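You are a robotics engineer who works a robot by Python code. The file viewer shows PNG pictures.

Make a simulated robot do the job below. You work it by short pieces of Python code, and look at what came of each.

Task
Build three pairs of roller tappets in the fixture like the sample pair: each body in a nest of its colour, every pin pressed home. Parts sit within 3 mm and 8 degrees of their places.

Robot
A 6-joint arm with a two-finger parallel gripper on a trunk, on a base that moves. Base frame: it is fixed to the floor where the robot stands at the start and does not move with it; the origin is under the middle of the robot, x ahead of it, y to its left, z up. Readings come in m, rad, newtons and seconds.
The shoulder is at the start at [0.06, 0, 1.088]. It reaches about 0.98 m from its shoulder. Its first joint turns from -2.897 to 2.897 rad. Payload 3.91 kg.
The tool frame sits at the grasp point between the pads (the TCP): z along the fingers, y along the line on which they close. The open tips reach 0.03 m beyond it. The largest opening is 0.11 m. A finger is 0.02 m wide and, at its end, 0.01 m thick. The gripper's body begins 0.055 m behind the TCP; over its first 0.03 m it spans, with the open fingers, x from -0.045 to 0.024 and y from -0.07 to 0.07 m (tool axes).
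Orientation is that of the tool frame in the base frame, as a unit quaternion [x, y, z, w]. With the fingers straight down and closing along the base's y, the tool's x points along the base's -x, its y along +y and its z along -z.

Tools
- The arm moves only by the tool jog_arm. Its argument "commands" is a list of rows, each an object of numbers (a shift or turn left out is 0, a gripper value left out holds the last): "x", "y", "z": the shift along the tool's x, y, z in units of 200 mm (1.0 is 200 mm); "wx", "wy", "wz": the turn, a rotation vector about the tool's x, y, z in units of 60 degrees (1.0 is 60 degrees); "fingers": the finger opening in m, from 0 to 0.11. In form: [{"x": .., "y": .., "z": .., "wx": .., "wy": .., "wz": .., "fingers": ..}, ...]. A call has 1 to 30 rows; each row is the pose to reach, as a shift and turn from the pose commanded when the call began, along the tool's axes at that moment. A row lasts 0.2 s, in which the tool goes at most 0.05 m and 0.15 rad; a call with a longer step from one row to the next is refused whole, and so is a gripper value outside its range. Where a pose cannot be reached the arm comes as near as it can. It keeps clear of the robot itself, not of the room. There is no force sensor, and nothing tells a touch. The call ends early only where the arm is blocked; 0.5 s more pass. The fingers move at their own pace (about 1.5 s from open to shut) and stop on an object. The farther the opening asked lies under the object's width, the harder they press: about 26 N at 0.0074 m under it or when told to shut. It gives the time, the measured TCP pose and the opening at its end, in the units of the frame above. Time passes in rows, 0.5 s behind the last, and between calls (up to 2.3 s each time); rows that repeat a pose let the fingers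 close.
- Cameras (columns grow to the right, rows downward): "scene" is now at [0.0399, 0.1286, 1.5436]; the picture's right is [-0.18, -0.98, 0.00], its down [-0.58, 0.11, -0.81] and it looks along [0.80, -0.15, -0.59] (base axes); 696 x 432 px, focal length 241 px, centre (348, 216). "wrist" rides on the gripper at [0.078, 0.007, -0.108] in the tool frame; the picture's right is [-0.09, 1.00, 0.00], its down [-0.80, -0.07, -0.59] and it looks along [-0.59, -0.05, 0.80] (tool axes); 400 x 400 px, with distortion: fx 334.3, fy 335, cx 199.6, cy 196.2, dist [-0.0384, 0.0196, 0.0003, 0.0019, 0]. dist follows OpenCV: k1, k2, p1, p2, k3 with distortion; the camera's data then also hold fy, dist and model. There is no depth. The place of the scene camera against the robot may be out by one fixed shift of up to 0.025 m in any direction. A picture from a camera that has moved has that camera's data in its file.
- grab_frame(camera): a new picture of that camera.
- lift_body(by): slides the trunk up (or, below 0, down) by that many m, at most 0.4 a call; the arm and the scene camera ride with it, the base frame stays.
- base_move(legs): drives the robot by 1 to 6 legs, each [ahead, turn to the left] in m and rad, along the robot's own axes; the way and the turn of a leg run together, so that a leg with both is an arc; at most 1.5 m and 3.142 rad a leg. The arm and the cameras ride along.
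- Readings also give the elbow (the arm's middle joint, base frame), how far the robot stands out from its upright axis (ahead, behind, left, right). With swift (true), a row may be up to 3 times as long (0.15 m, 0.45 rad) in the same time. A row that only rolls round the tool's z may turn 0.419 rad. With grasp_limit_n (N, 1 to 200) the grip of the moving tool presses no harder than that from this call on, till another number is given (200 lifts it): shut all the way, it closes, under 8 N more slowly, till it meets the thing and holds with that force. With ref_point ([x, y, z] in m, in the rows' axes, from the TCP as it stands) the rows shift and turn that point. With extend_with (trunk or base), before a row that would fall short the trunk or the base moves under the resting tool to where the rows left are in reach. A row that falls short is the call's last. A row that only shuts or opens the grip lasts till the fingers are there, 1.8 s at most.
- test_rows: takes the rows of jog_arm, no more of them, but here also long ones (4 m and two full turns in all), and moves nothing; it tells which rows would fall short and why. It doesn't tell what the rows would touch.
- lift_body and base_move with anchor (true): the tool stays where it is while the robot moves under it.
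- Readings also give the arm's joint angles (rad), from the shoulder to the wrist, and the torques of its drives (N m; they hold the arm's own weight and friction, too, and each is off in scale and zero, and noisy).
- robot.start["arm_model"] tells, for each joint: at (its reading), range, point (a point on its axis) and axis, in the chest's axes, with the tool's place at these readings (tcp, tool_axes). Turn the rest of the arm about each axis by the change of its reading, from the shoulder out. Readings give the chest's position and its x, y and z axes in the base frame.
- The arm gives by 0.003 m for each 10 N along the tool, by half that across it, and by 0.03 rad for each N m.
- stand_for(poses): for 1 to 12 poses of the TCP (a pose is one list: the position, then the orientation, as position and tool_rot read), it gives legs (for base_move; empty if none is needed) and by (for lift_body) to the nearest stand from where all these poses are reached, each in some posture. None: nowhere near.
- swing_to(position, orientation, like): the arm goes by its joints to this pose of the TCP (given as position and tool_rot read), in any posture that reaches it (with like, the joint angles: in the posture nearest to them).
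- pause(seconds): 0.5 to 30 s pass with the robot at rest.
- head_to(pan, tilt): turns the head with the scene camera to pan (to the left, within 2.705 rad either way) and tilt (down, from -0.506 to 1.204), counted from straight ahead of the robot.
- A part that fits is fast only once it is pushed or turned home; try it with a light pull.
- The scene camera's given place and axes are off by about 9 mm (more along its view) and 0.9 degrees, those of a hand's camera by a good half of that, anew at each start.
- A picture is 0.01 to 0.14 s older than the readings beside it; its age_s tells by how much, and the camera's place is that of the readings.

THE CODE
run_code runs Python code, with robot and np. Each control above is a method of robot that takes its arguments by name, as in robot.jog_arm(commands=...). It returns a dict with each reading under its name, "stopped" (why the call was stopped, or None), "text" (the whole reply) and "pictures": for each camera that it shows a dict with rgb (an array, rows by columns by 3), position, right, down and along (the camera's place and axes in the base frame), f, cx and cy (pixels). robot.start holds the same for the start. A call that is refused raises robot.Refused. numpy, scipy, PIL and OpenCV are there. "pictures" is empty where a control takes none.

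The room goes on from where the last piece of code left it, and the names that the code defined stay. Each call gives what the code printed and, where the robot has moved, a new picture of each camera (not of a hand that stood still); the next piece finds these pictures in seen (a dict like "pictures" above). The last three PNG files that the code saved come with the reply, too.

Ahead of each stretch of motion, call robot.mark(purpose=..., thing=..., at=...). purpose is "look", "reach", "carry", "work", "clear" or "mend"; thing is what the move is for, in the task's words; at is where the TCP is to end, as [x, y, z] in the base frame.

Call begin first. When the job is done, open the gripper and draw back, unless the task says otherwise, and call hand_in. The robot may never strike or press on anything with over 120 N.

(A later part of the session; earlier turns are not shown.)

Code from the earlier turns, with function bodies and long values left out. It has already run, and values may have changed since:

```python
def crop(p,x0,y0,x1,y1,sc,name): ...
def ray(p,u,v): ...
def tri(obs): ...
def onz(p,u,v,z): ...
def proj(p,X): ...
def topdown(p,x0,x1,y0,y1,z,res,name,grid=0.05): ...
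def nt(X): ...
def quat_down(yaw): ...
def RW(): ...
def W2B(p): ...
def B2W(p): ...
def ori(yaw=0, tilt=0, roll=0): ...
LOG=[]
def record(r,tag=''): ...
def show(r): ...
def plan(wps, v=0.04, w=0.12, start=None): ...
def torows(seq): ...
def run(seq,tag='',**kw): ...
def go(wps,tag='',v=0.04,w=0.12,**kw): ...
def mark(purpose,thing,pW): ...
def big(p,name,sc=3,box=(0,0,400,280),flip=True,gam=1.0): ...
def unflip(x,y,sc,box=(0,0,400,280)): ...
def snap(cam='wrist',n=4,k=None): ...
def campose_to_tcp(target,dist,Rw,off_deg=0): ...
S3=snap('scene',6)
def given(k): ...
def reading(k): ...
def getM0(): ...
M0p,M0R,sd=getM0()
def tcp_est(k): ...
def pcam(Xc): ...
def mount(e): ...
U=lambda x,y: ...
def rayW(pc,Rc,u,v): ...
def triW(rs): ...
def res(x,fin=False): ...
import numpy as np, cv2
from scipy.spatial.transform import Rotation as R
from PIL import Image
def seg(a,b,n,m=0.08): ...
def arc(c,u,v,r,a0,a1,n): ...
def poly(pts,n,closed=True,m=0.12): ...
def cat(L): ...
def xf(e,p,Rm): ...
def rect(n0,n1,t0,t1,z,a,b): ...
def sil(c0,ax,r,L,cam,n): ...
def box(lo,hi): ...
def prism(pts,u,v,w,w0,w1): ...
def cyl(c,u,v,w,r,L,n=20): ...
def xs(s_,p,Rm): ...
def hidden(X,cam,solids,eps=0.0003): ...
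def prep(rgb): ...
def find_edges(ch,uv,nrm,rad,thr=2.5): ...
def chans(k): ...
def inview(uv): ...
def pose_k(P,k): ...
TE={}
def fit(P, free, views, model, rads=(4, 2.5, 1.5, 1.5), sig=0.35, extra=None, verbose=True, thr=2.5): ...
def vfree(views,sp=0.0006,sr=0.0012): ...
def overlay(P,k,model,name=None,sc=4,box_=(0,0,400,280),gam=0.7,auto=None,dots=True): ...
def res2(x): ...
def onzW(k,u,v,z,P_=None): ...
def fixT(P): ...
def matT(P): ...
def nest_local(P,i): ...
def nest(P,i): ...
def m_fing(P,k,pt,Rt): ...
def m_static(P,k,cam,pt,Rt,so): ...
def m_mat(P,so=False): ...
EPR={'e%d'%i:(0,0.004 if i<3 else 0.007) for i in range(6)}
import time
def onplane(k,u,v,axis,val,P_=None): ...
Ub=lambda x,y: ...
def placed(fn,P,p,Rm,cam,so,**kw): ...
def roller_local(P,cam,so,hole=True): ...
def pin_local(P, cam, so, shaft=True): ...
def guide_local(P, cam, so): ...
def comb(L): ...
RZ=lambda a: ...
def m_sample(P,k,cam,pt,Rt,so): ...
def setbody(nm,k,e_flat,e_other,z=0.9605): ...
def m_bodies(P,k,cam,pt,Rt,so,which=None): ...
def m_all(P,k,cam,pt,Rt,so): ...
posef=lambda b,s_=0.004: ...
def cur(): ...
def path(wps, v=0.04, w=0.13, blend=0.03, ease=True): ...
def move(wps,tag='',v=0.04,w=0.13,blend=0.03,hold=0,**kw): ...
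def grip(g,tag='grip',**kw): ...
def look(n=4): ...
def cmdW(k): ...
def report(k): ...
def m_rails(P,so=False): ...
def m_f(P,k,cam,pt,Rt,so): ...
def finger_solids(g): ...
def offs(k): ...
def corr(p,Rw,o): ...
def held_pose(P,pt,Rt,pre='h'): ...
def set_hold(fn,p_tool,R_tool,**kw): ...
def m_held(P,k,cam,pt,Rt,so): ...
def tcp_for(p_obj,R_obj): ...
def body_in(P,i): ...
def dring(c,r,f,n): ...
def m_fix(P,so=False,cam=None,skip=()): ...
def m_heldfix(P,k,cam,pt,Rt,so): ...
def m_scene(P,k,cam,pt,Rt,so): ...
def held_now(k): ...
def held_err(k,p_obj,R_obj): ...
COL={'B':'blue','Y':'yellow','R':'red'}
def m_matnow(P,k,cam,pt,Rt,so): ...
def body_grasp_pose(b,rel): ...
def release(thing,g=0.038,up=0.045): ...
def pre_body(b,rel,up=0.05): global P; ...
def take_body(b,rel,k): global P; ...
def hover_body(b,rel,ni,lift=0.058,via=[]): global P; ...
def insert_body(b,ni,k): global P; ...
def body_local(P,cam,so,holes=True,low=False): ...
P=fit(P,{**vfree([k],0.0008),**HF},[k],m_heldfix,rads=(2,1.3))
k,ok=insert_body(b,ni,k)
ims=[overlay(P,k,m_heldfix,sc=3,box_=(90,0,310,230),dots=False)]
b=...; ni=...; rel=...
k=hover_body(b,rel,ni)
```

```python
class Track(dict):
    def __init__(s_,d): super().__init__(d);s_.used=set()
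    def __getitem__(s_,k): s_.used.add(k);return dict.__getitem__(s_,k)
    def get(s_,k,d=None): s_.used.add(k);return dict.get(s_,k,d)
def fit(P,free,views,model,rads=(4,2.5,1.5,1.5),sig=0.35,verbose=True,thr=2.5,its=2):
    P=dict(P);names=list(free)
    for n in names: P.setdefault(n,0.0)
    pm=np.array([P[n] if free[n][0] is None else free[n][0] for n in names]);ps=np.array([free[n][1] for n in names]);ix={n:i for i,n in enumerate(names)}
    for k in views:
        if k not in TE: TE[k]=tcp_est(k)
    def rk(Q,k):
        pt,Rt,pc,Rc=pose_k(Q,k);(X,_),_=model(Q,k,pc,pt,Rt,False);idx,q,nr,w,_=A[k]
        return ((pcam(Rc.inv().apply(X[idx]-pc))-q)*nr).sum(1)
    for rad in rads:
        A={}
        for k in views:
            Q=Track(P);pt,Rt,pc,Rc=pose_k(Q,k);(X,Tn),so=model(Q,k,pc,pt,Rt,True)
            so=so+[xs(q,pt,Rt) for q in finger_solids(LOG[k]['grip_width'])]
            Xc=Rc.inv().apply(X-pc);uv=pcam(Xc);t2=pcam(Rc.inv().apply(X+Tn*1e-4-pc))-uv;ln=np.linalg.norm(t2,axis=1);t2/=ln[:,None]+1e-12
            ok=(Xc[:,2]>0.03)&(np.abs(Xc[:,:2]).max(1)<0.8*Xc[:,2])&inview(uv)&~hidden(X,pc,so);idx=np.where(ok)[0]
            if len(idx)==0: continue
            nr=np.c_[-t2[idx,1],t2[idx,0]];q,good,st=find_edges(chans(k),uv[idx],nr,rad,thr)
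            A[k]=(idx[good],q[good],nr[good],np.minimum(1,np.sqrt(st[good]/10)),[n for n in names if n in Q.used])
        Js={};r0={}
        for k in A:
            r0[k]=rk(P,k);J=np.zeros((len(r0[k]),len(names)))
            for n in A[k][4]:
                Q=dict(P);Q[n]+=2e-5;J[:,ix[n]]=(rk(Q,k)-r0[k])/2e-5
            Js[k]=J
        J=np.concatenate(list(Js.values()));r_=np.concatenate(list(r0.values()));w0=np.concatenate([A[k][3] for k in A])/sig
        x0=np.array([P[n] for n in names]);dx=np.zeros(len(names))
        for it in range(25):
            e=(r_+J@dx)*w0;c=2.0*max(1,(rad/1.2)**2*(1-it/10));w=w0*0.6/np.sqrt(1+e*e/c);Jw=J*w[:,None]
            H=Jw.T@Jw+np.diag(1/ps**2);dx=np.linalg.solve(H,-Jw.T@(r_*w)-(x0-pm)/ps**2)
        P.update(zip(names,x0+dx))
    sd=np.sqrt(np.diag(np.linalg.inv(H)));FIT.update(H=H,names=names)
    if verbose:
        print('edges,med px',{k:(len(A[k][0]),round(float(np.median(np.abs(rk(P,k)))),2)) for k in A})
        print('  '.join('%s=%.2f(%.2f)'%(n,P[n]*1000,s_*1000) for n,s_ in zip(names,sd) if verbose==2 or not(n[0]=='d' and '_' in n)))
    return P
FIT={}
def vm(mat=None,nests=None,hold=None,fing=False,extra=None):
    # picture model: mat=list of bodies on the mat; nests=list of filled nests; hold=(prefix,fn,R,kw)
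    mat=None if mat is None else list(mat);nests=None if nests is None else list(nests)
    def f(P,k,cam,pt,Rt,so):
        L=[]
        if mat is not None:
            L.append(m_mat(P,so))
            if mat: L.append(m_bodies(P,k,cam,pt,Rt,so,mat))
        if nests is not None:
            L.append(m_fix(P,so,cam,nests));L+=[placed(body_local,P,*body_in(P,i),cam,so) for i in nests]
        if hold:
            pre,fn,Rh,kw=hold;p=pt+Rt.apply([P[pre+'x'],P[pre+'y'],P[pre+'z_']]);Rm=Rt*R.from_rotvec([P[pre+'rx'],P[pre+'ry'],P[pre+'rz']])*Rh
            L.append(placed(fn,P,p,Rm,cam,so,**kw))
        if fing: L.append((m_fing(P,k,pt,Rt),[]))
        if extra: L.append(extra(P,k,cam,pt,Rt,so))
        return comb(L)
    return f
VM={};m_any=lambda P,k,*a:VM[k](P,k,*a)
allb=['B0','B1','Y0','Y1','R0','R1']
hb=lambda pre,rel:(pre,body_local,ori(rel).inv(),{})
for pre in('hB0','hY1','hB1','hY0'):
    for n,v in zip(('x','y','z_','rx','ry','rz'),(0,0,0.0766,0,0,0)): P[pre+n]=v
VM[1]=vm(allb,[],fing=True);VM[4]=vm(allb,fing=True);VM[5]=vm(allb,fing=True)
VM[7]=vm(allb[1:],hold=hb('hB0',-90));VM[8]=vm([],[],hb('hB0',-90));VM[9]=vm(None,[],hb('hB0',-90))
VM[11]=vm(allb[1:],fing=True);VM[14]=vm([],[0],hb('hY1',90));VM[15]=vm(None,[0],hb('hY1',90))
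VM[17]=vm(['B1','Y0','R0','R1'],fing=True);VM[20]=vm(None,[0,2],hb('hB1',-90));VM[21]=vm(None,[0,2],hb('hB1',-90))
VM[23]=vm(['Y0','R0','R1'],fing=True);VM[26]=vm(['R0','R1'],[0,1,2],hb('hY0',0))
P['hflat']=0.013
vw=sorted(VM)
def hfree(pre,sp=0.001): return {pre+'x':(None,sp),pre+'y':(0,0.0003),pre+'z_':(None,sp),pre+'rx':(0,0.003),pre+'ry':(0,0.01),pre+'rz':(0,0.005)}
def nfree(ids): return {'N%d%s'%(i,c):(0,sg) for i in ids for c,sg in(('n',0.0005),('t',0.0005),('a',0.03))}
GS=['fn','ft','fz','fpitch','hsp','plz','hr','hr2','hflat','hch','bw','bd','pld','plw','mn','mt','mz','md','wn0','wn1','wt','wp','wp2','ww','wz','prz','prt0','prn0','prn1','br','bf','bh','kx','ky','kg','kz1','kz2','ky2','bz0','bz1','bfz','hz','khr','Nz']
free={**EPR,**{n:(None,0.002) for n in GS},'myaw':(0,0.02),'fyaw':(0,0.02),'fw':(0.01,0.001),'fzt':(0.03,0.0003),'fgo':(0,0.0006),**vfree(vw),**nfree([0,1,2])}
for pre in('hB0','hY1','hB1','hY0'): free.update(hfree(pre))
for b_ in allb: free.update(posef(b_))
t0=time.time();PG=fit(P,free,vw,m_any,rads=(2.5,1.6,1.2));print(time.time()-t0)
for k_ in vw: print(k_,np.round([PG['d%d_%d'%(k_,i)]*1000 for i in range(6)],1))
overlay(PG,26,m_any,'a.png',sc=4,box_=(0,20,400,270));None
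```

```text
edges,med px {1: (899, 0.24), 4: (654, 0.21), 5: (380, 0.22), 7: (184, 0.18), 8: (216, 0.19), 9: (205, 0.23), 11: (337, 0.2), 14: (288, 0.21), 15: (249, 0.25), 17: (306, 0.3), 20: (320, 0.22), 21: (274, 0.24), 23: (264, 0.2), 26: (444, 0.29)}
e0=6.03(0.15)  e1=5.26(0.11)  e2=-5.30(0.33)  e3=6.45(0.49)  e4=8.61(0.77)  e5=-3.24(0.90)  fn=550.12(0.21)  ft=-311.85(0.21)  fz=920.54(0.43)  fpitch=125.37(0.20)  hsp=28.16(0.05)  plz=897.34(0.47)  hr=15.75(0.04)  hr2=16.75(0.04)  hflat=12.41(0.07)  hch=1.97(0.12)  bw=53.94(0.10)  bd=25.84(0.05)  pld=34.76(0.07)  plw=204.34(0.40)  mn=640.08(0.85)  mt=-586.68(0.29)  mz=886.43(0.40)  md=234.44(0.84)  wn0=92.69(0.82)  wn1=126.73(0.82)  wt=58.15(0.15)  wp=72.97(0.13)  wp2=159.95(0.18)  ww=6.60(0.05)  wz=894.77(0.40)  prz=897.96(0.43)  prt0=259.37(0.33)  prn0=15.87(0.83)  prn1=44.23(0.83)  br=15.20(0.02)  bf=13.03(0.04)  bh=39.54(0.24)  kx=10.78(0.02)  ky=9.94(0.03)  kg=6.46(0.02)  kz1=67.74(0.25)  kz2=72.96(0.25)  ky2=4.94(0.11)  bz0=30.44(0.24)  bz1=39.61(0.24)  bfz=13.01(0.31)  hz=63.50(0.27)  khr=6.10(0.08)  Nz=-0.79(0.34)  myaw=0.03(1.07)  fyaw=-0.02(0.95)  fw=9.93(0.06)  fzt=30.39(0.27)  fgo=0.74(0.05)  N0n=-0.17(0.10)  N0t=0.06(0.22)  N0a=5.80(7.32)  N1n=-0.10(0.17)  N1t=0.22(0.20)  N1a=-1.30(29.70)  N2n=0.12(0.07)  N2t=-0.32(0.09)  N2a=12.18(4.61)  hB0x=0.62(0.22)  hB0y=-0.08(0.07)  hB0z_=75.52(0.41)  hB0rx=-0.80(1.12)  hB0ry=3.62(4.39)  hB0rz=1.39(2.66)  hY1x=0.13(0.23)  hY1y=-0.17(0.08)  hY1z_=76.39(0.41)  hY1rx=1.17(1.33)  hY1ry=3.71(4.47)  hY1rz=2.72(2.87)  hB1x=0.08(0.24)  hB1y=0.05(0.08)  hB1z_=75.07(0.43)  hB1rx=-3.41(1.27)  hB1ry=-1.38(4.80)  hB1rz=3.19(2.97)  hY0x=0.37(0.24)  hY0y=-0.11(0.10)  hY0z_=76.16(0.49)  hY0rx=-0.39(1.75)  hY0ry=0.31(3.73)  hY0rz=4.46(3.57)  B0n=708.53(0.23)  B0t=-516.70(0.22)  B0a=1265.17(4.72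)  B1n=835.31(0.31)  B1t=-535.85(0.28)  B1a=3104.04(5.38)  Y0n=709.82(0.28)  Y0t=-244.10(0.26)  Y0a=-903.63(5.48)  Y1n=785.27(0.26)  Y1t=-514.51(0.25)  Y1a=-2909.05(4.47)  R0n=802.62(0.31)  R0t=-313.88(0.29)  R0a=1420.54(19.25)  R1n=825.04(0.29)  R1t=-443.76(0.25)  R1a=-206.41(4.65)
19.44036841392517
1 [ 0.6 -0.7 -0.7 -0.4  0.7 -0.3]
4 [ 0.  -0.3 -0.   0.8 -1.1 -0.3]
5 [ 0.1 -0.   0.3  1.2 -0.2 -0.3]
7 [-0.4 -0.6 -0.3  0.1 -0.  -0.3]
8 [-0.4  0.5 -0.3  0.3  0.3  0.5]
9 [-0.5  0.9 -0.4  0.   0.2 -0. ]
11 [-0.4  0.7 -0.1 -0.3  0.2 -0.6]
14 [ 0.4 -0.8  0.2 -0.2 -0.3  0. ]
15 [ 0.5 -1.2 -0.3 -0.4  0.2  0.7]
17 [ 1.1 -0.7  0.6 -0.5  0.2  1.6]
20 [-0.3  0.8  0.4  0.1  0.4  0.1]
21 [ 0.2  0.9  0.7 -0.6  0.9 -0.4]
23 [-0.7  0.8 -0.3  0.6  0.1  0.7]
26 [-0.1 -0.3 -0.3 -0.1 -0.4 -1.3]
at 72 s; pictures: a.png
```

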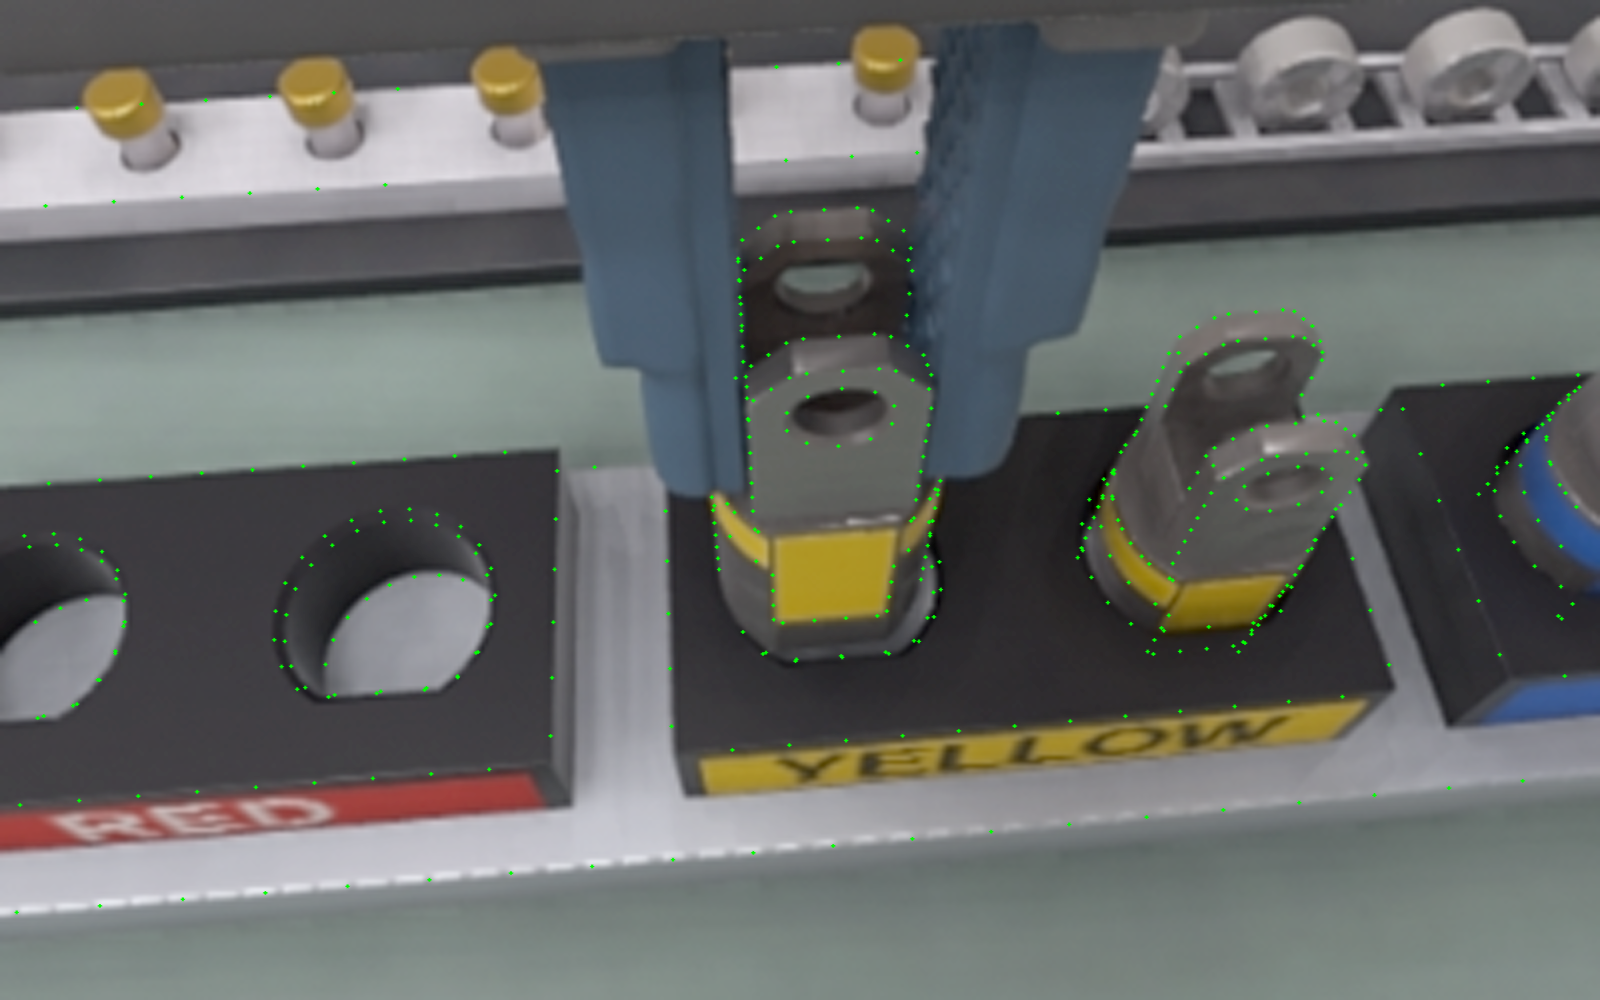

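```python
P=PG
def update_M0():
    global M0p,M0R
    mp,mR=mount(np.array([P['e%d'%i] for i in range(6)]));M0p,M0R,sd=getM0();print('M0',np.round(M0p*1000,2),np.round(sd*1000,2))
    e=np.r_[mp-M0p,(mR*M0R.inv()).as_rotvec()]
    for i in range(6): P['e%d'%i]=e[i]
    for k_ in list(TE): TE[k_]=tcp_est(k_)
update_M0()
free['fxo']=(0,0.0008)
for n in GS: free[n]=(None,0.002)
P=fit(P,free,vw,m_any,rads=(1.6,1.2,1.2))
for k_ in vw: print(k_,np.round([P['d%d_%d'%(k_,i)]*1000 for i in range(6)],1),np.round((pose_k(P,k_)[0]-reading(k_)[0])*1000,1),np.round((pose_k(P,k_)[0]-(given(k_)[0]-TE[k_][1].apply(M0p)))*1000,1))
print(mount(np.array([P['e%d'%i] for i in range(6)]))[0])
```

```text
M0 [  77.93    6.72 -107.78] [0.83 0.8  0.79]
edges,med px {1: (895, 0.23), 4: (657, 0.21), 5: (378, 0.22), 7: (183, 0.18), 8: (218, 0.2), 9: (204, 0.24), 11: (339, 0.2), 14: (286, 0.2), 15: (245, 0.24), 17: (304, 0.3), 20: (321, 0.21), 21: (275, 0.22), 23: (266, 0.2), 26: (447, 0.29)}
e0=7.34(0.23)  e1=4.63(0.11)  e2=-4.85(0.33)  e3=5.78(0.49)  e4=7.25(0.78)  e5=-2.87(0.92)  fn=549.88(0.22)  ft=-311.74(0.22)  fz=920.40(0.45)  fpitch=125.44(0.20)  hsp=28.12(0.05)  plz=897.12(0.48)  hr=15.72(0.04)  hr2=16.70(0.04)  hflat=12.37(0.07)  hch=2.16(0.12)  bw=53.75(0.10)  bd=25.80(0.06)  pld=34.75(0.07)  plw=204.37(0.40)  mn=639.71(0.85)  mt=-586.53(0.28)  mz=886.61(0.41)  md=234.32(0.84)  wn0=92.64(0.82)  wn1=126.69(0.82)  wt=58.04(0.14)  wp=72.97(0.13)  wp2=159.98(0.18)  ww=6.60(0.05)  wz=894.67(0.40)  prz=897.78(0.43)  prt0=259.19(0.33)  prn0=15.79(0.83)  prn1=44.15(0.83)  br=15.19(0.02)  bf=13.01(0.04)  bh=39.25(0.23)  kx=10.77(0.02)  ky=9.93(0.03)  kg=6.46(0.02)  kz1=67.38(0.24)  kz2=72.61(0.25)  ky2=4.96(0.11)  bz0=30.15(0.24)  bz1=39.34(0.24)  bfz=12.76(0.31)  hz=63.14(0.27)  khr=6.09(0.08)  Nz=-0.46(0.33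)  myaw=-0.79(1.07)  fyaw=-0.72(0.96)  fw=9.95(0.06)  fzt=30.13(0.27)  fgo=0.54(0.05)  N0n=-0.22(0.10)  N0t=-0.22(0.23)  N0a=7.45(7.31)  N1n=-0.11(0.17)  N1t=0.39(0.20)  N1a=-1.29(29.72)  N2n=0.07(0.07)  N2t=-0.36(0.09)  N2a=13.61(4.46)  hB0x=1.02(0.25)  hB0y=-0.03(0.07)  hB0z_=74.96(0.42)  hB0rx=-1.34(1.12)  hB0ry=3.71(4.25)  hB0rz=2.04(2.65)  hY1x=0.39(0.26)  hY1y=-0.15(0.08)  hY1z_=76.10(0.42)  hY1rx=0.97(1.33)  hY1ry=2.85(4.49)  hY1rz=2.87(2.88)  hB1x=0.35(0.27)  hB1y=0.07(0.08)  hB1z_=74.68(0.43)  hB1rx=-3.55(1.27)  hB1ry=-2.87(4.79)  hB1rz=3.19(2.98)  hY0x=0.65(0.27)  hY0y=-0.09(0.10)  hY0z_=75.88(0.49)  hY0rx=-0.47(1.76)  hY0ry=-0.27(3.73)  hY0rz=4.55(3.58)  B0n=708.14(0.23)  B0t=-516.73(0.22)  B0a=1264.97(4.73)  B1n=834.97(0.31)  B1t=-535.96(0.28)  B1a=3103.32(5.39)  Y0n=709.63(0.28)  Y0t=-244.05(0.27)  Y0a=-903.24(5.48)  Y1n=784.91(0.26)  Y1t=-514.57(0.25)  Y1a=-2909.27(4.47)  R0n=802.43(0.31)  R0t=-313.91(0.30)  R0a=1423.64(19.08)  R1n=824.74(0.29)  R1t=-443.84(0.25)  R1a=-207.99(4.62)  fxo=0.77(0.22)
1 [ 0.8 -0.4 -0.6 -0.4  1.  -0.4] [ 0.9 -0.4 -0.3] [ 0.8 -0.3 -0.9]
4 [ 0.3 -0.  -0.1  0.7 -1.1 -0.4] [ 0.  -0.8 -0. ] [ 0.5  0.7 -0.2]
5 [ 0.4  0.   0.3  1.  -0.3 -0.3] [ 0.7 -0.1  0. ] [0.2 0.2 0.6]
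7 [-0.1 -0.6 -0.1  0.  -0.  -0.3] [-0.4 -0.3  0.2] [ 0.3 -1.  -0.4]
8 [-0.5 -0.  -0.3  0.1  0.3  0.6] [-0.8 -0.5 -0.5] [-0.2  0.4 -0.1]
9 [-0.5  0.3 -0.4 -0.1  0.3  0.1] [-0.8  0.5 -0.7] [-0.3  0.1 -0.1]
11 [-0.4  0.1  0.1 -0.3  0.3 -1. ] [-0.4 -0.2  0.3] [-0.4  0.3 -0.2]
14 [-0.1 -0.3  0.2 -0.1 -0.4 -0. ] [-0.5 -0.1 -0. ] [ 0.3 -0.5  0.5]
15 [-0.1 -0.6 -0.2 -0.3  0.4  0.5] [ 0.2 -0.   0.3] [-0.4 -1.2 -0.7]
17 [ 0.5 -0.1  0.5 -0.3  0.3  1.8] [0.4 0.4 0.7] [ 0.7 -0.5  0.4]
20 [-0.4  0.2  0.6 -0.2  0.4 -0.1] [0.1 0.1 0.5] [-0.9  0.3  0.6]
21 [ 0.1  0.8  0.4 -0.1  0.5 -0.1] [-0.1  0.8  0.3] [0.3 0.8 0.5]
23 [-0.3  0.5 -0.2  0.6  0.1  0.6] [-0.1  1.2 -0.2] [-0.4 -0.2 -0.1]
26 [ 0.3  0.1 -0.2 -0.  -0.2 -0.9] [ 0.3 -0.2  0. ] [ 0.2  0.4 -0.5]
[ 0.08526704  0.01134594 -0.11263613]
at 72 s; pictures: none, as the robot has not moved
```

```python
for n in('x','y','z_','rx','ry','rz'): P['h'+n]=P['hY0'+n]
held_err(26,*body_in(P,ni));GZ=0.0755
k,ok=insert_body(b,ni,26);ims=[overlay(P,k,m_heldfix,sc=3,box_=(90,0,310,230),dots=False)]
if ok:
    release('yellow body',g=0.034);b,rel,ni='R1',0,4
    k=pre_body(b,rel);ims.append(overlay(P,k,m_matnow,sc=3,box_=(40,0,360,230)))
Image.fromarray(np.hstack(ims)).save('a.png')
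```

```text
held-target mm [-1.55  2.37 28.77] deg [ 0.21  0.06 -0.11]
# 27 t 73.6 W [ 0.5506 -0.2852  0.9738] err mm [-1.6 -0.3  0.2] rot err deg [0.02 0.33 0.01] grip 0.02 q [-0.093, 0.251, 0.0, 2.307, -0.007, 0.588, 0.096] chest z 1.0892 stopped None
edges,med px {27: (371, 0.31)}
hx=0.99(0.27)  hy=-0.21(0.13)  hz_=76.38(0.37)  hrx=1.20(2.50)  hry=8.01(4.40)  hrz=11.83(4.56)
view 27 actual-cmd mm [-1.19  0.91 -0.46] deg [-0.05  0.29  0.01] | d [ 0.1  1.1 -0.1 -0.5 -0.2  0.5]
held-target mm [-0.24 -0.92  0.06] deg [-0.33  0.69 -0.51]
seated True
# 28 t 74.4 W [ 0.5516 -0.2843  0.9743] err mm [-0.6  0.6  0.7] rot err deg [0.   0.22 0.01] grip 0.034 q [-0.093, 0.25, 0.0, 2.306, -0.007, 0.59, 0.096] chest z 1.0892 stopped None
# 29 t 77.1 W [ 0.8231 -0.4439  1.0038] err mm [-1.7 -0.  -0.3] rot err deg [ 0.14  0.08 -0.09] grip 0.0421 q [0.194, 0.782, 0.0, 1.271, 0.002, 1.091, 0.016] chest z 1.0892 stopped None
edges,med px {29: (195, 0.2)}
R1n=824.81(0.13)  R1t=-443.74(0.12)  R1a=-200.30(5.46)
view 29 actual-cmd mm [-1.6   0.22 -0.97] deg [ 0.16  0.1  -0.16] | d [-0.3  0.2 -0.1  0.6  0.2 -0.8]
at 77 s; pictures: scene, wrist, a.png
```

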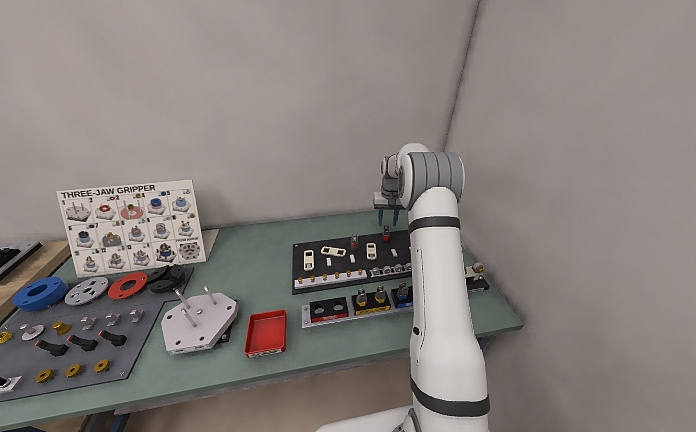

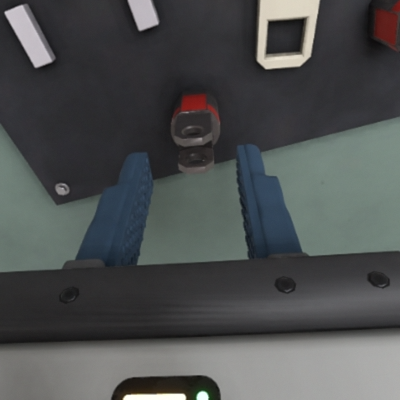

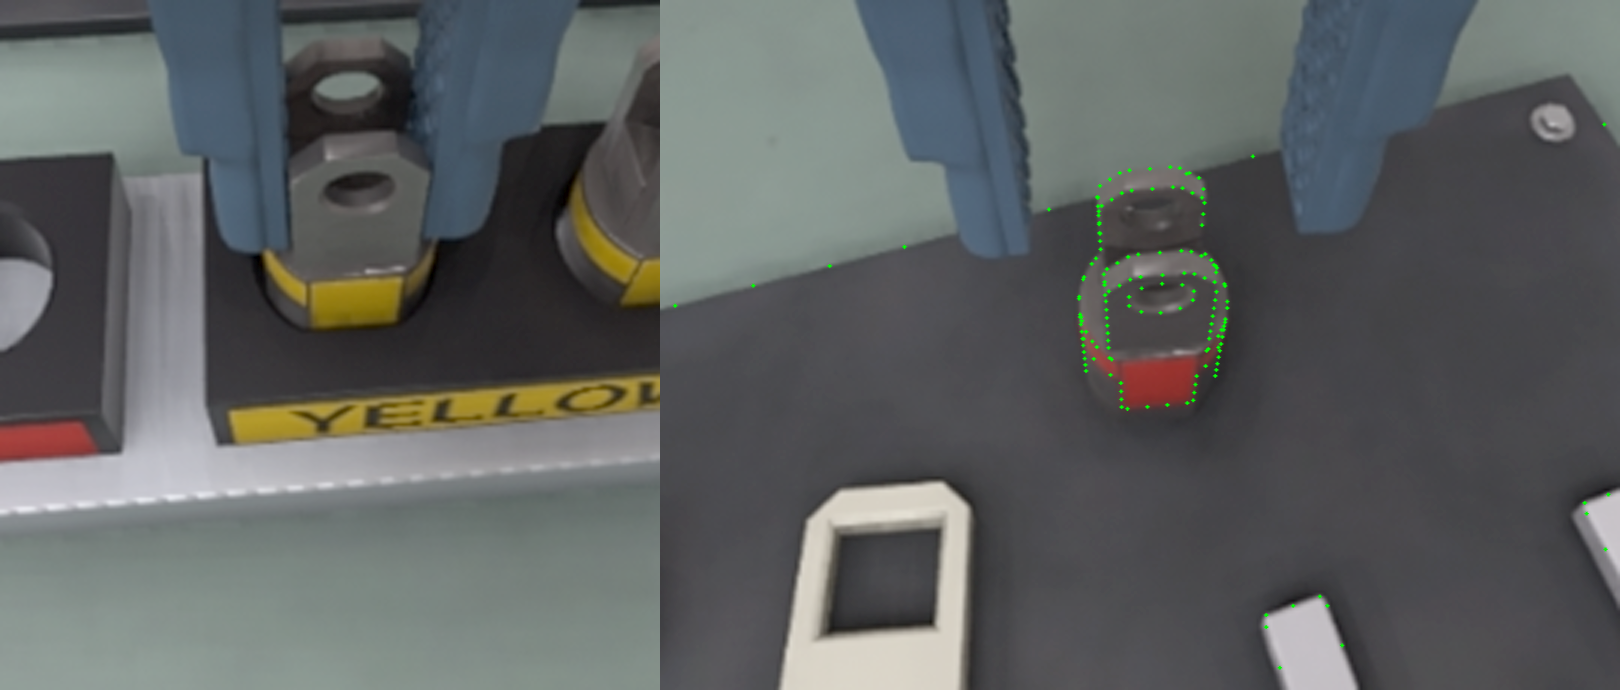

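```python
k=take_body(b,rel,k)
assert abs(LOG[k]['grip_width']-0.0197)<0.002
k=hover_body(b,rel,ni,via=[([0.62,-0.245,1.02],ori(-3))]);overlay(P,k,m_heldfix,'a.png',sc=3,box_=(0,20,400,230))
ims=[]
for kk,bx in((29,(240,0,340,90)),(23,(250,100,380,200)),(23,(300,0,400,90)),(4,(270,80,360,200))):
    x0,y0,x1,y1=bx;im=LOG[kk]['pics']['wrist']['rgb'][y0:y1,x0:x1];f=600/(y1-y0);im=cv2.resize(im,(int((x1-x0)*f),600),interpolation=cv2.INTER_CUBIC)[::-1,::-1]
    ims.append(np.clip((im.astype(float)-90)*1.9,0,255).astype(np.uint8))
Image.fromarray(np.hstack(ims[:2])).save('b.png');Image.fromarray(np.hstack(ims[2:])).save('c.png')
```

```text
# 30 t 78.4 W [ 0.8258 -0.444   0.9632] err mm [-0.6 -0.1  0.1] rot err deg [ 0.41  0.14 -0.23] grip 0.0378 q [0.194, 0.833, 0.0, 1.292, 0.002, 1.019, 0.007] chest z 1.0892 stopped None
# 31 t 79.4 W [ 0.8256 -0.444   0.9628] err mm [-0.8 -0.1 -0.3] rot err deg [ 0.41  0.14 -0.23] grip 0.0198 q [0.194, 0.833, 0.0, 1.292, 0.002, 1.019, 0.007] chest z 1.0892 stopped None
edges,med px {31: (121, 0.29)}
hx=-0.29(0.22)  hy=-0.35(0.12)  hz_=76.57(0.36)  hrx=3.02(2.23)  hry=-0.18(3.64)  hrz=8.78(5.15)
# 32 t 82.5 W [ 0.5485 -0.2125  1.0038] err mm [-1.2  1.8  1.3] rot err deg [ 0.08  0.45 -0.35] grip 0.0198 q [-0.276, 0.208, 0.0, 2.253, 0.005, 0.689, 0.278] chest z 1.0892 stopped None
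edges,med px {32: (408, 0.32)}
hx=0.48(0.20)  hy=-0.30(0.11)  hz_=75.89(0.35)  hrx=2.99(2.09)  hry=5.76(3.47)  hrz=13.91(4.25)
view 32 actual-cmd mm [-2.13  1.67  1.06] deg [-0.04  0.44 -0.3 ] | d [-0.2 -0.  -0.1 -1.6  0.  -0.4]
held-target mm [-3.47  1.44 31.03] deg [-0.21  0.77 -1.06]
at 83 s; pictures: scene, wrist, a.png, b.png, c.png
```

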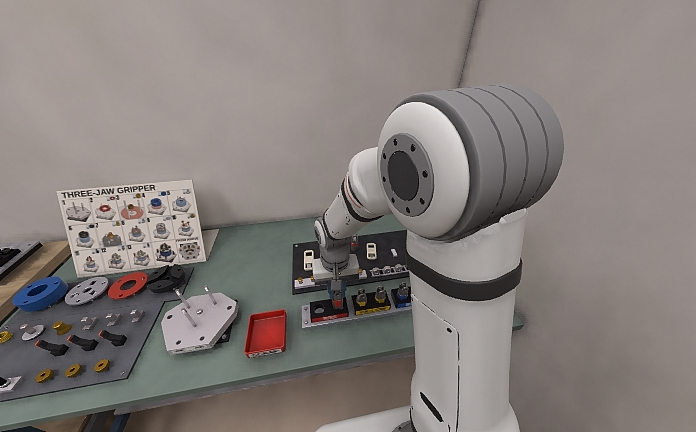

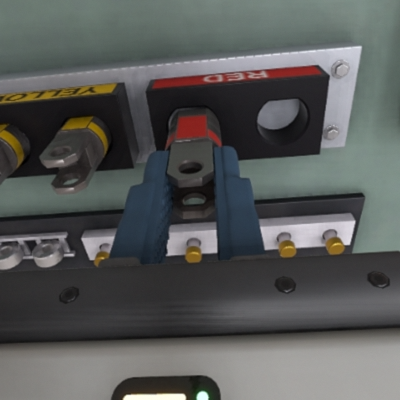

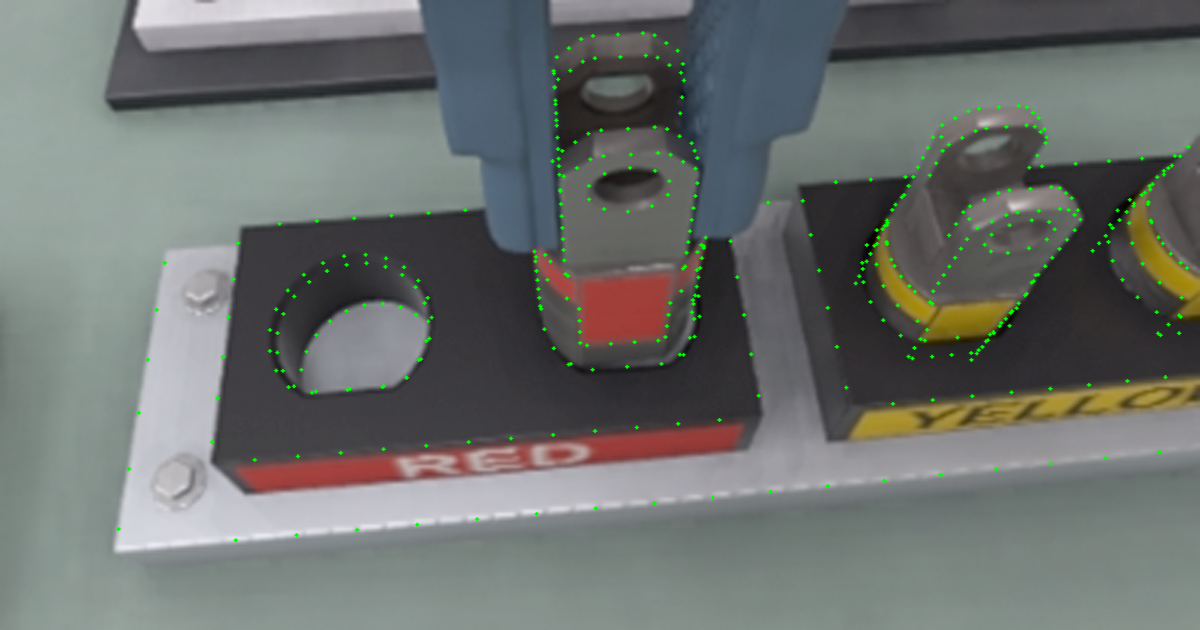

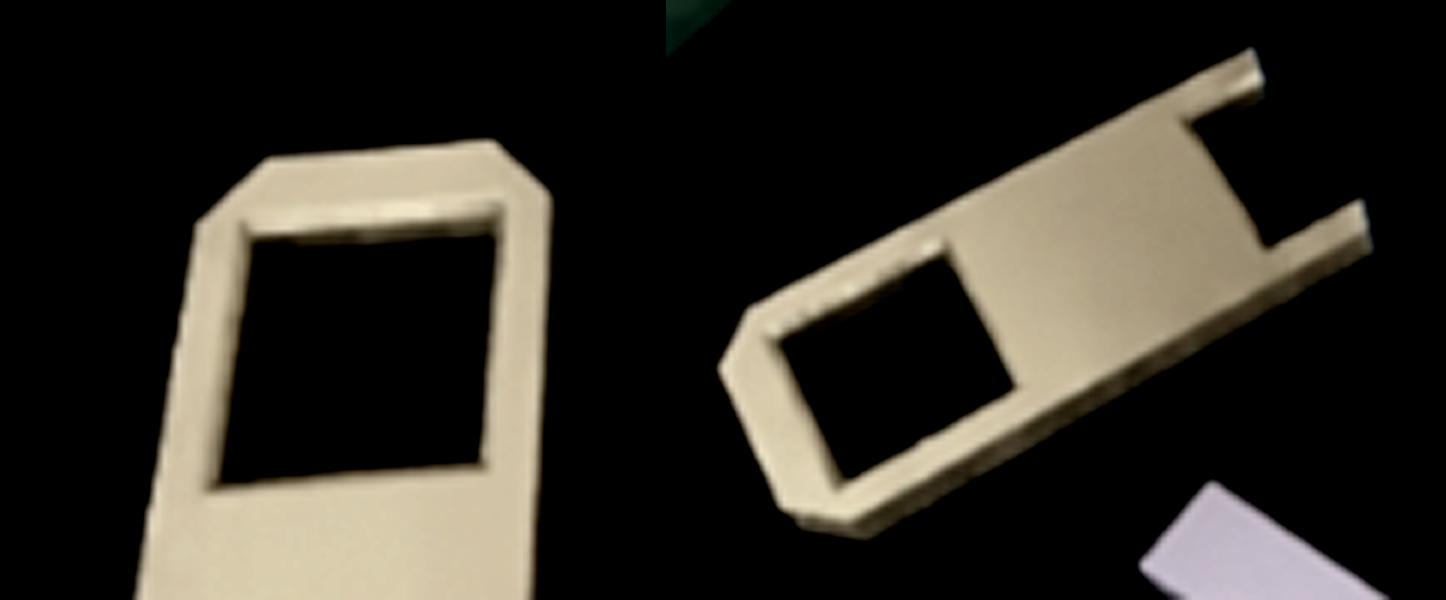

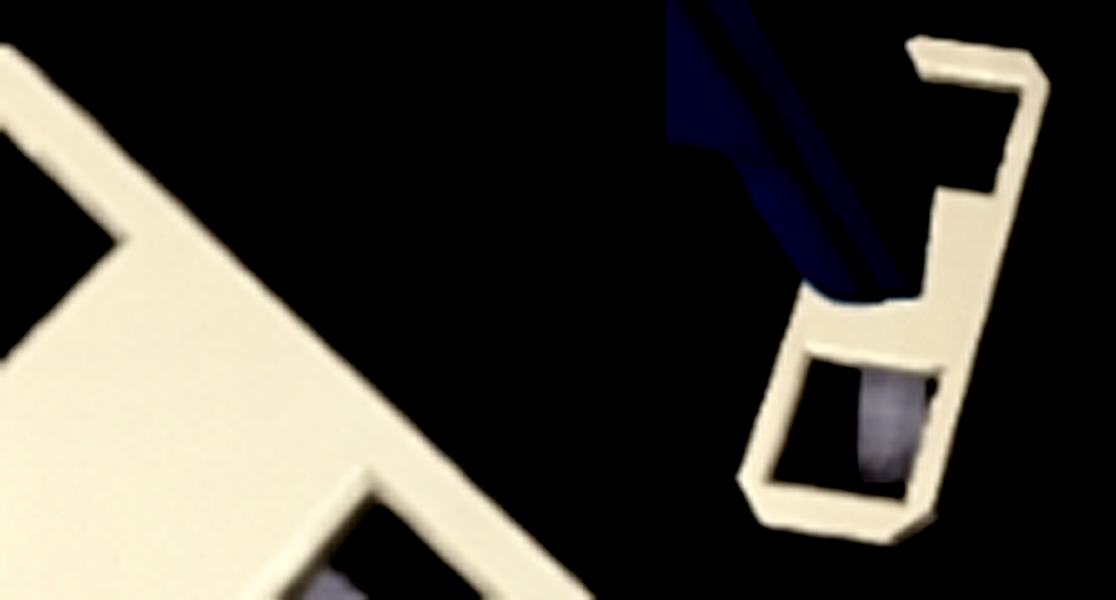

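```python
HF={'hx':(None,0.001),'hy':(0,0.0003),'hz_':(None,0.001),'hrx':(0,0.002),'hry':(0,0.006),'hrz':(0,0.002)}
def hover_fit(k,ni):
    global P
    P=fit(P,{**vfree([k],0.0008),**HF},[k],m_heldfix,rads=(3,2,1.3));report(k);held_err(k,*body_in(P,ni))
hover_fit(k,ni)
k,ok=insert_body(b,ni,k);ims=[overlay(P,k,m_heldfix,sc=3,box_=(90,0,310,230),dots=False)]
if ok:
    release('red body',g=0.034);b,rel,ni='R0',-90,5
    k=pre_body(b,rel);ims.append(overlay(P,k,m_matnow,sc=3,box_=(0,0,400,230)))
Image.fromarray(np.hstack(ims)).save('a.png')
```

```text
edges,med px {32: (407, 0.32)}
hx=0.43(0.20)  hy=-0.13(0.08)  hz_=75.81(0.35)  hrx=1.02(1.44)  hry=4.03(3.18)  hrz=1.15(1.86)
view 32 actual-cmd mm [-2.13  1.67  1.06] deg [-0.04  0.44 -0.3 ] | d [-0.2 -0.  -0.1 -1.6  0.  -0.4]
held-target mm [-3.42  1.61 31.11] deg [-0.1   0.68 -0.33]
# 33 t 84.0 W [ 0.5508 -0.2148  0.9725] err mm [-1.4  1.3  0.9] rot err deg [ 0.25  0.03 -0.1 ] grip 0.0198 q [-0.271, 0.269, 0.0, 2.283, 0.007, 0.579, 0.26] chest z 1.0892 stopped None
edges,med px {33: (367, 0.31)}
hx=0.42(0.28)  hy=-0.42(0.13)  hz_=76.29(0.36)  hrx=5.29(2.52)  hry=8.42(4.46)  hrz=11.14(4.47)
view 33 actual-cmd mm [-2.06  1.29  0.83] deg [ 0.24  0.08 -0.09] | d [ 0.1  0.2 -0.5 -1.2  0.2  0.4]
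held-target mm [ 0.55 -0.3  -0.51] deg [ 0.04 -0.11 -0.36]
seated True
# 34 t 84.8 W [ 0.5509 -0.2147  0.9724] err mm [-1.3  1.3  0.8] rot err deg [ 0.25  0.03 -0.1 ] grip 0.0337 q [-0.271, 0.271, 0.0, 2.281, 0.007, 0.579, 0.26] chest z 1.0892 stopped None
# 35 t 87.4 W [ 0.8005 -0.3155  1.0023] err mm [-1.9 -1.6 -1.8] rot err deg [0.17 0.19 0.11] grip 0.0419 q [-0.003, 0.695, 0.0, 1.431, 0.005, 1.018, 0.147] chest z 1.0892 stopped None
edges,med px {35: (156, 0.2)}
R0n=802.57(0.15)  R0t=-314.20(0.14)  R0a=1500.30(6.60)
view 35 actual-cmd mm [-1.66 -0.57 -0.86] deg [0.22 0.18 0.11] | d [-0.   0.9  0.1  0.   0.2 -0.2]
at 87 s; pictures: scene, wrist, a.png
```

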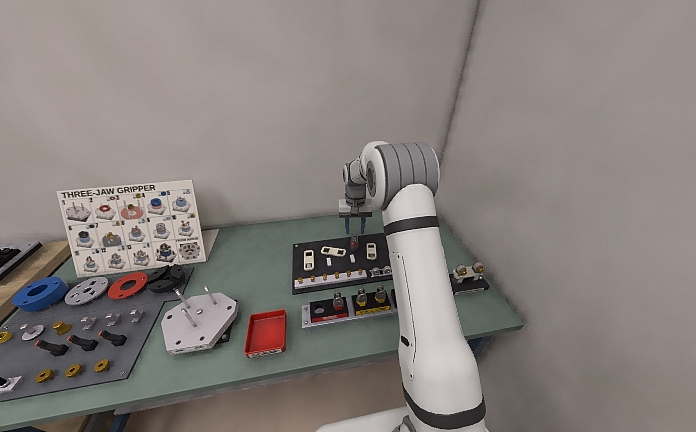

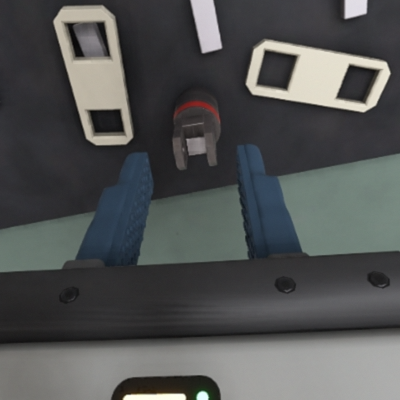

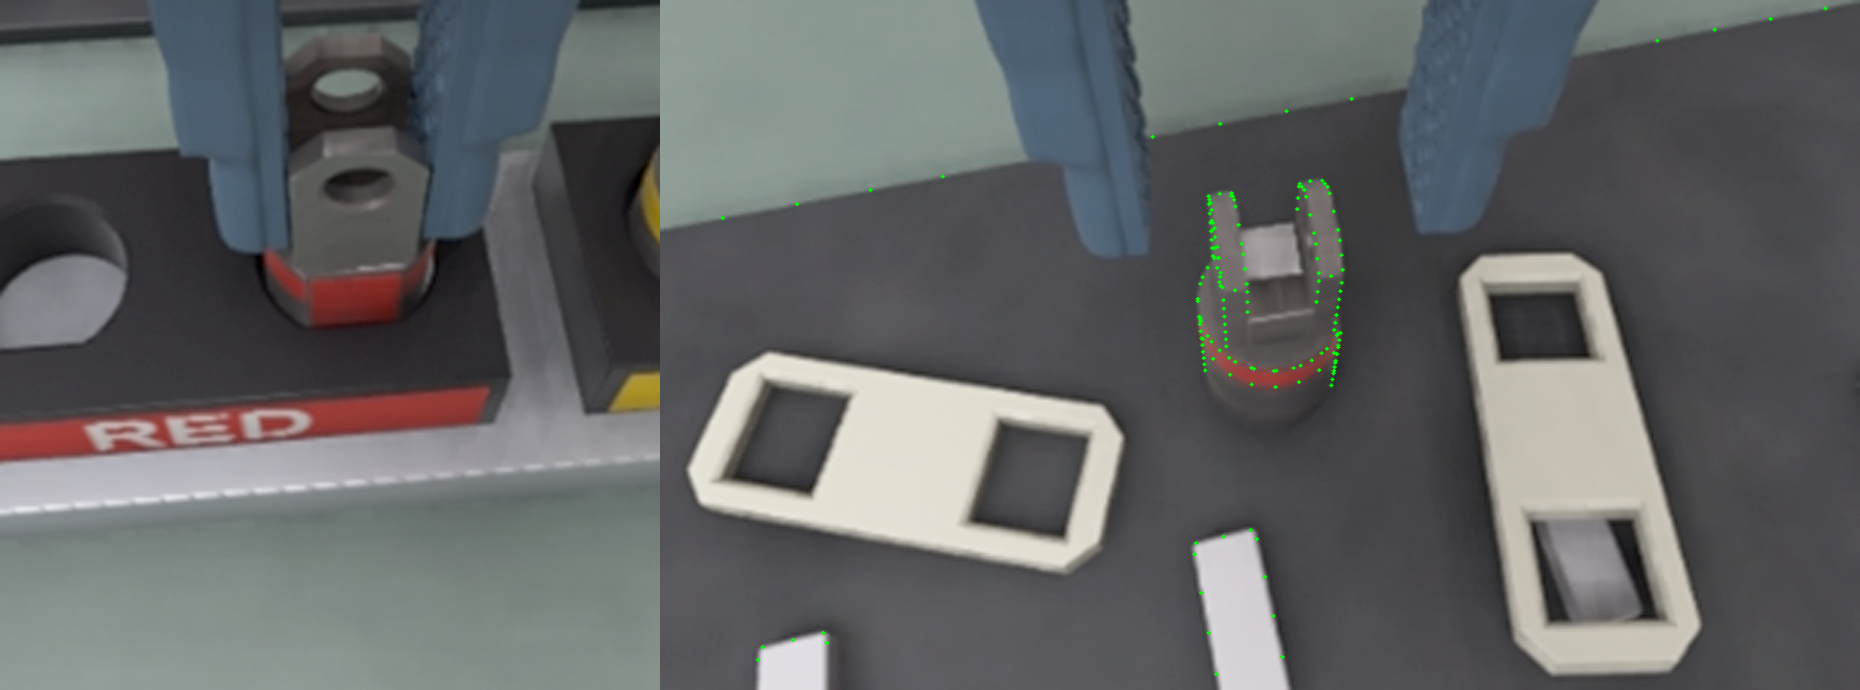

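```python
def hover_body(b,rel,ni,lift=0.058,via=[]):
    pe,Re=tcp_for(*body_in(P,ni));ph=pe+[0.0013,-0.001,P['fz']-P['plz']+0.006];mark('carry',COL[b[0]]+' body',pe);p0,R0_=cur()
    move([(p0+[0,0,lift],R0_)]+via+[(ph+[0,0,0.02],ori(rel)),(ph,ori(rel),None,0.02)],'hover '+b,blend=0.022)
    k=look();hover_fit(k,ni);return k
k=take_body(b,rel,k)
assert abs(LOG[k]['grip_width']-0.0215)<0.0015
k=hover_body(b,rel,ni,via=[([0.61,-0.18,1.021],ori(-72))]);overlay(P,k,m_heldfix,'a.png',sc=3,box_=(0,0,400,260));None
```

```text
# 36 t 88.5 W [ 0.8024 -0.3132  0.962 ] err mm [-1.8  0.4 -1. ] rot err deg [-0.09  0.37 -0.25] grip 0.038 q [-0.009, 0.752, 0.0, 1.449, -0.005, 0.944, 0.087] chest z 1.0892 stopped None
# 37 t 89.5 W [ 0.8039 -0.3142  0.9628] err mm [-0.4 -0.6 -0.2] rot err deg [-0.09  0.37 -0.25] grip 0.0216 q [-0.009, 0.752, 0.0, 1.447, -0.005, 0.946, 0.087] chest z 1.0892 stopped None
edges,med px {37: (123, 0.23)}
hx=0.25(0.23)  hy=0.01(0.08)  hz_=76.20(0.36)  hrx=-1.19(1.32)  hry=-2.00(4.41)  hrz=0.99(1.85)
# 38 t 93.0 W [ 0.5482 -0.1598  1.0021] err mm [-3.1 -0.2 -0. ] rot err deg [ 0.02  0.57 -0.14] grip 0.0216 q [-0.403, 0.248, 0.0, 2.197, 0.007, 0.702, 1.97] chest z 1.0892 stopped None
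edges,med px {38: (256, 0.27)}
hx=0.10(0.23)  hy=-0.03(0.08)  hz_=76.80(0.37)  hrx=-1.57(1.32)  hry=-0.43(4.25)  hrz=0.46(1.86)
view 38 actual-cmd mm [-3.02  0.97  0.55] deg [ 0.01  0.45 -0.15] | d [ 0.1  0.2  0.8 -0.3 -1.2 -0. ]
held-target mm [-2.27 -0.31 29.23] deg [-0.01  0.36 -0.14]
at 93 s; pictures: scene, wrist, a.png
```

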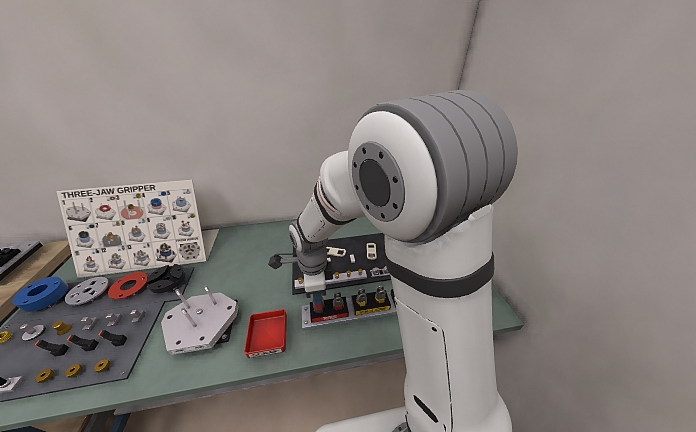

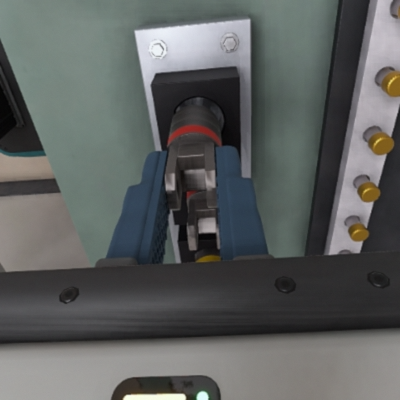

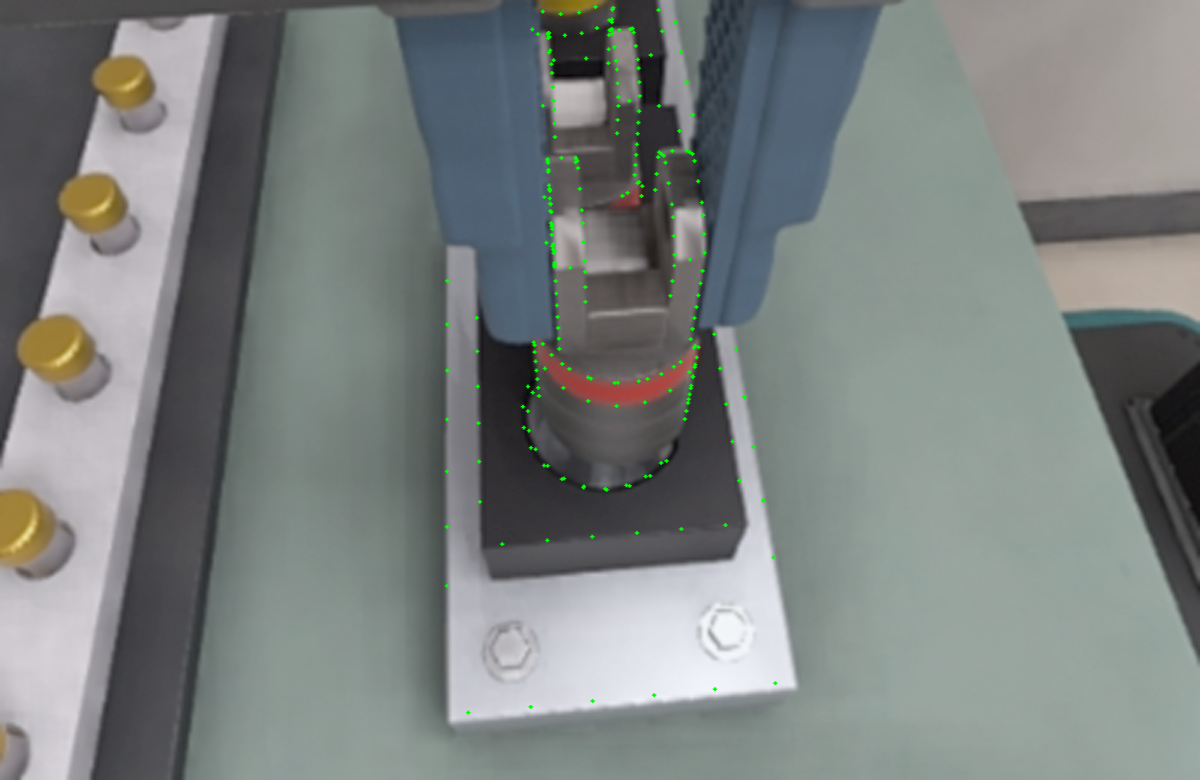

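```python
k,ok=insert_body(b,ni,k);overlay(P,k,m_heldfix,'a.png',sc=3,box_=(90,0,310,230),dots=False)
if ok: release('red body',g=0.036)
def ov_uv(x,y,xoff,sc,box): return unflip(x-xoff,y,sc,box)
def setguide(nm,k,a,b,za,zb_):
    A=onzW(k,*a,za);B=onzW(k,*b,zb_);d=B-A;c=(A+B)/2;print(nm,np.round(c,4),np.linalg.norm(d))
    ya=np.arctan2(d[1],d[0])-np.pi/2;P.update({nm+'n':c[0],nm+'t':c[1],nm+'z':c[2]-P['gh'],nm+'a':ya,nm+'p':np.arcsin(d[2]/np.linalg.norm(d)),nm+'r':0})
def guide_pose(P,nm): return np.array([P[nm+'n'],P[nm+'t'],P[nm+'z']]),R.from_euler('ZXY',[P[nm+'a'],P[nm+'p'],P[nm+'r']])
P.update(gh=0.007,gW=0.0168,gx=0.0118,gy=0.011,gc=0.0065)
bx=(0,0,400,230)
setguide('G2',35,ov_uv(1028,476,660,3,bx),ov_uv(787,437,660,3,bx),P['mz']+0.007,P['mz']+0.007)
setguide('G3',35,ov_uv(1600,565,660,3,bx),ov_uv(1543,320,660,3,bx),P['mz']+0.0155,P['mz']+0.009)
c1=onz(S3,285+238/10-.45,215+505/10-.45,0.90);c2=onz(S3,285+238/10-.45,215+388/10-.45,0.895);c3=onz(S3,285+865/10-.45,215+402/10-.45,0.90)
off=onzW(35,*ov_uv(1600,565,660,3,bx),0.902)-B2W(c3);print('scene off',off)
A=B2W(c1)+off;B=B2W(c2)+off;c=(A+B)/2;d=B-A
P.update(G1n=c[0],G1t=c[1],G1z=P['mz']+0.005,G1a=np.arctan2(d[1],d[0])-np.pi/2,G1p=-0.11,G1r=0);print(c,np.degrees(np.arctan2(d[1],d[0])))
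GUIDES=['G1','G2','G3']
def m_guides(P,k,cam,pt,Rt,so,which=None): return comb([placed(guide_local,P,*guide_pose(P,g_),cam,so) for g_ in (which or GUIDES)])
overlay(P,35,m_guides,'b.png',sc=4,box_=(0,0,400,170));overlay(P,23,m_guides,'c.png',sc=5,box_=(230,0,400,210));None
```

```text
# 39 t 94.4 W [ 0.5519 -0.1589  0.973 ] err mm [-1.3  0.4 -0.1] rot err deg [-0.05  0.61 -0.27] grip 0.0216 q [-0.405, 0.309, 0.0, 2.213, 0.003, 0.623, 1.972] chest z 1.0892 stopped None
edges,med px {39: (237, 0.28)}
hx=0.17(0.26)  hy=-0.11(0.13)  hz_=76.74(0.39)  hrx=-0.86(2.23)  hry=1.20(5.41)  hrz=4.42(4.56)
view 39 actual-cmd mm [-2.35 -0.04 -0.26] deg [-0.04  0.66 -0.27] | d [-0.6 -0.2 -0.  -0.3 -0.4 -0.2]
held-target mm [ 0.31 -1.01 -0.54] deg [ 0.04  0.25 -0.35]
seated True
# 40 t 95.0 W [ 0.5529 -0.1582  0.9735] err mm [-0.2  1.1  0.4] rot err deg [-0.04  0.2  -0.18] grip 0.0366 q [-0.405, 0.307, 0.0, 2.217, -0.003, 0.614, 1.981] chest z 1.0892 stopped None
G2 [ 0.7986 -0.2314  0.8936] 0.055182713095803936
G3 [ 0.7691 -0.3732  0.8989] 0.055377031424631594
scene off [-0.03641026  0.02225064  0.002     ]
[ 0.76491279 -0.13609006  0.8995    ] -2.381043347087903
at 95 s; pictures: scene, wrist, a.png, b.png, c.png
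```

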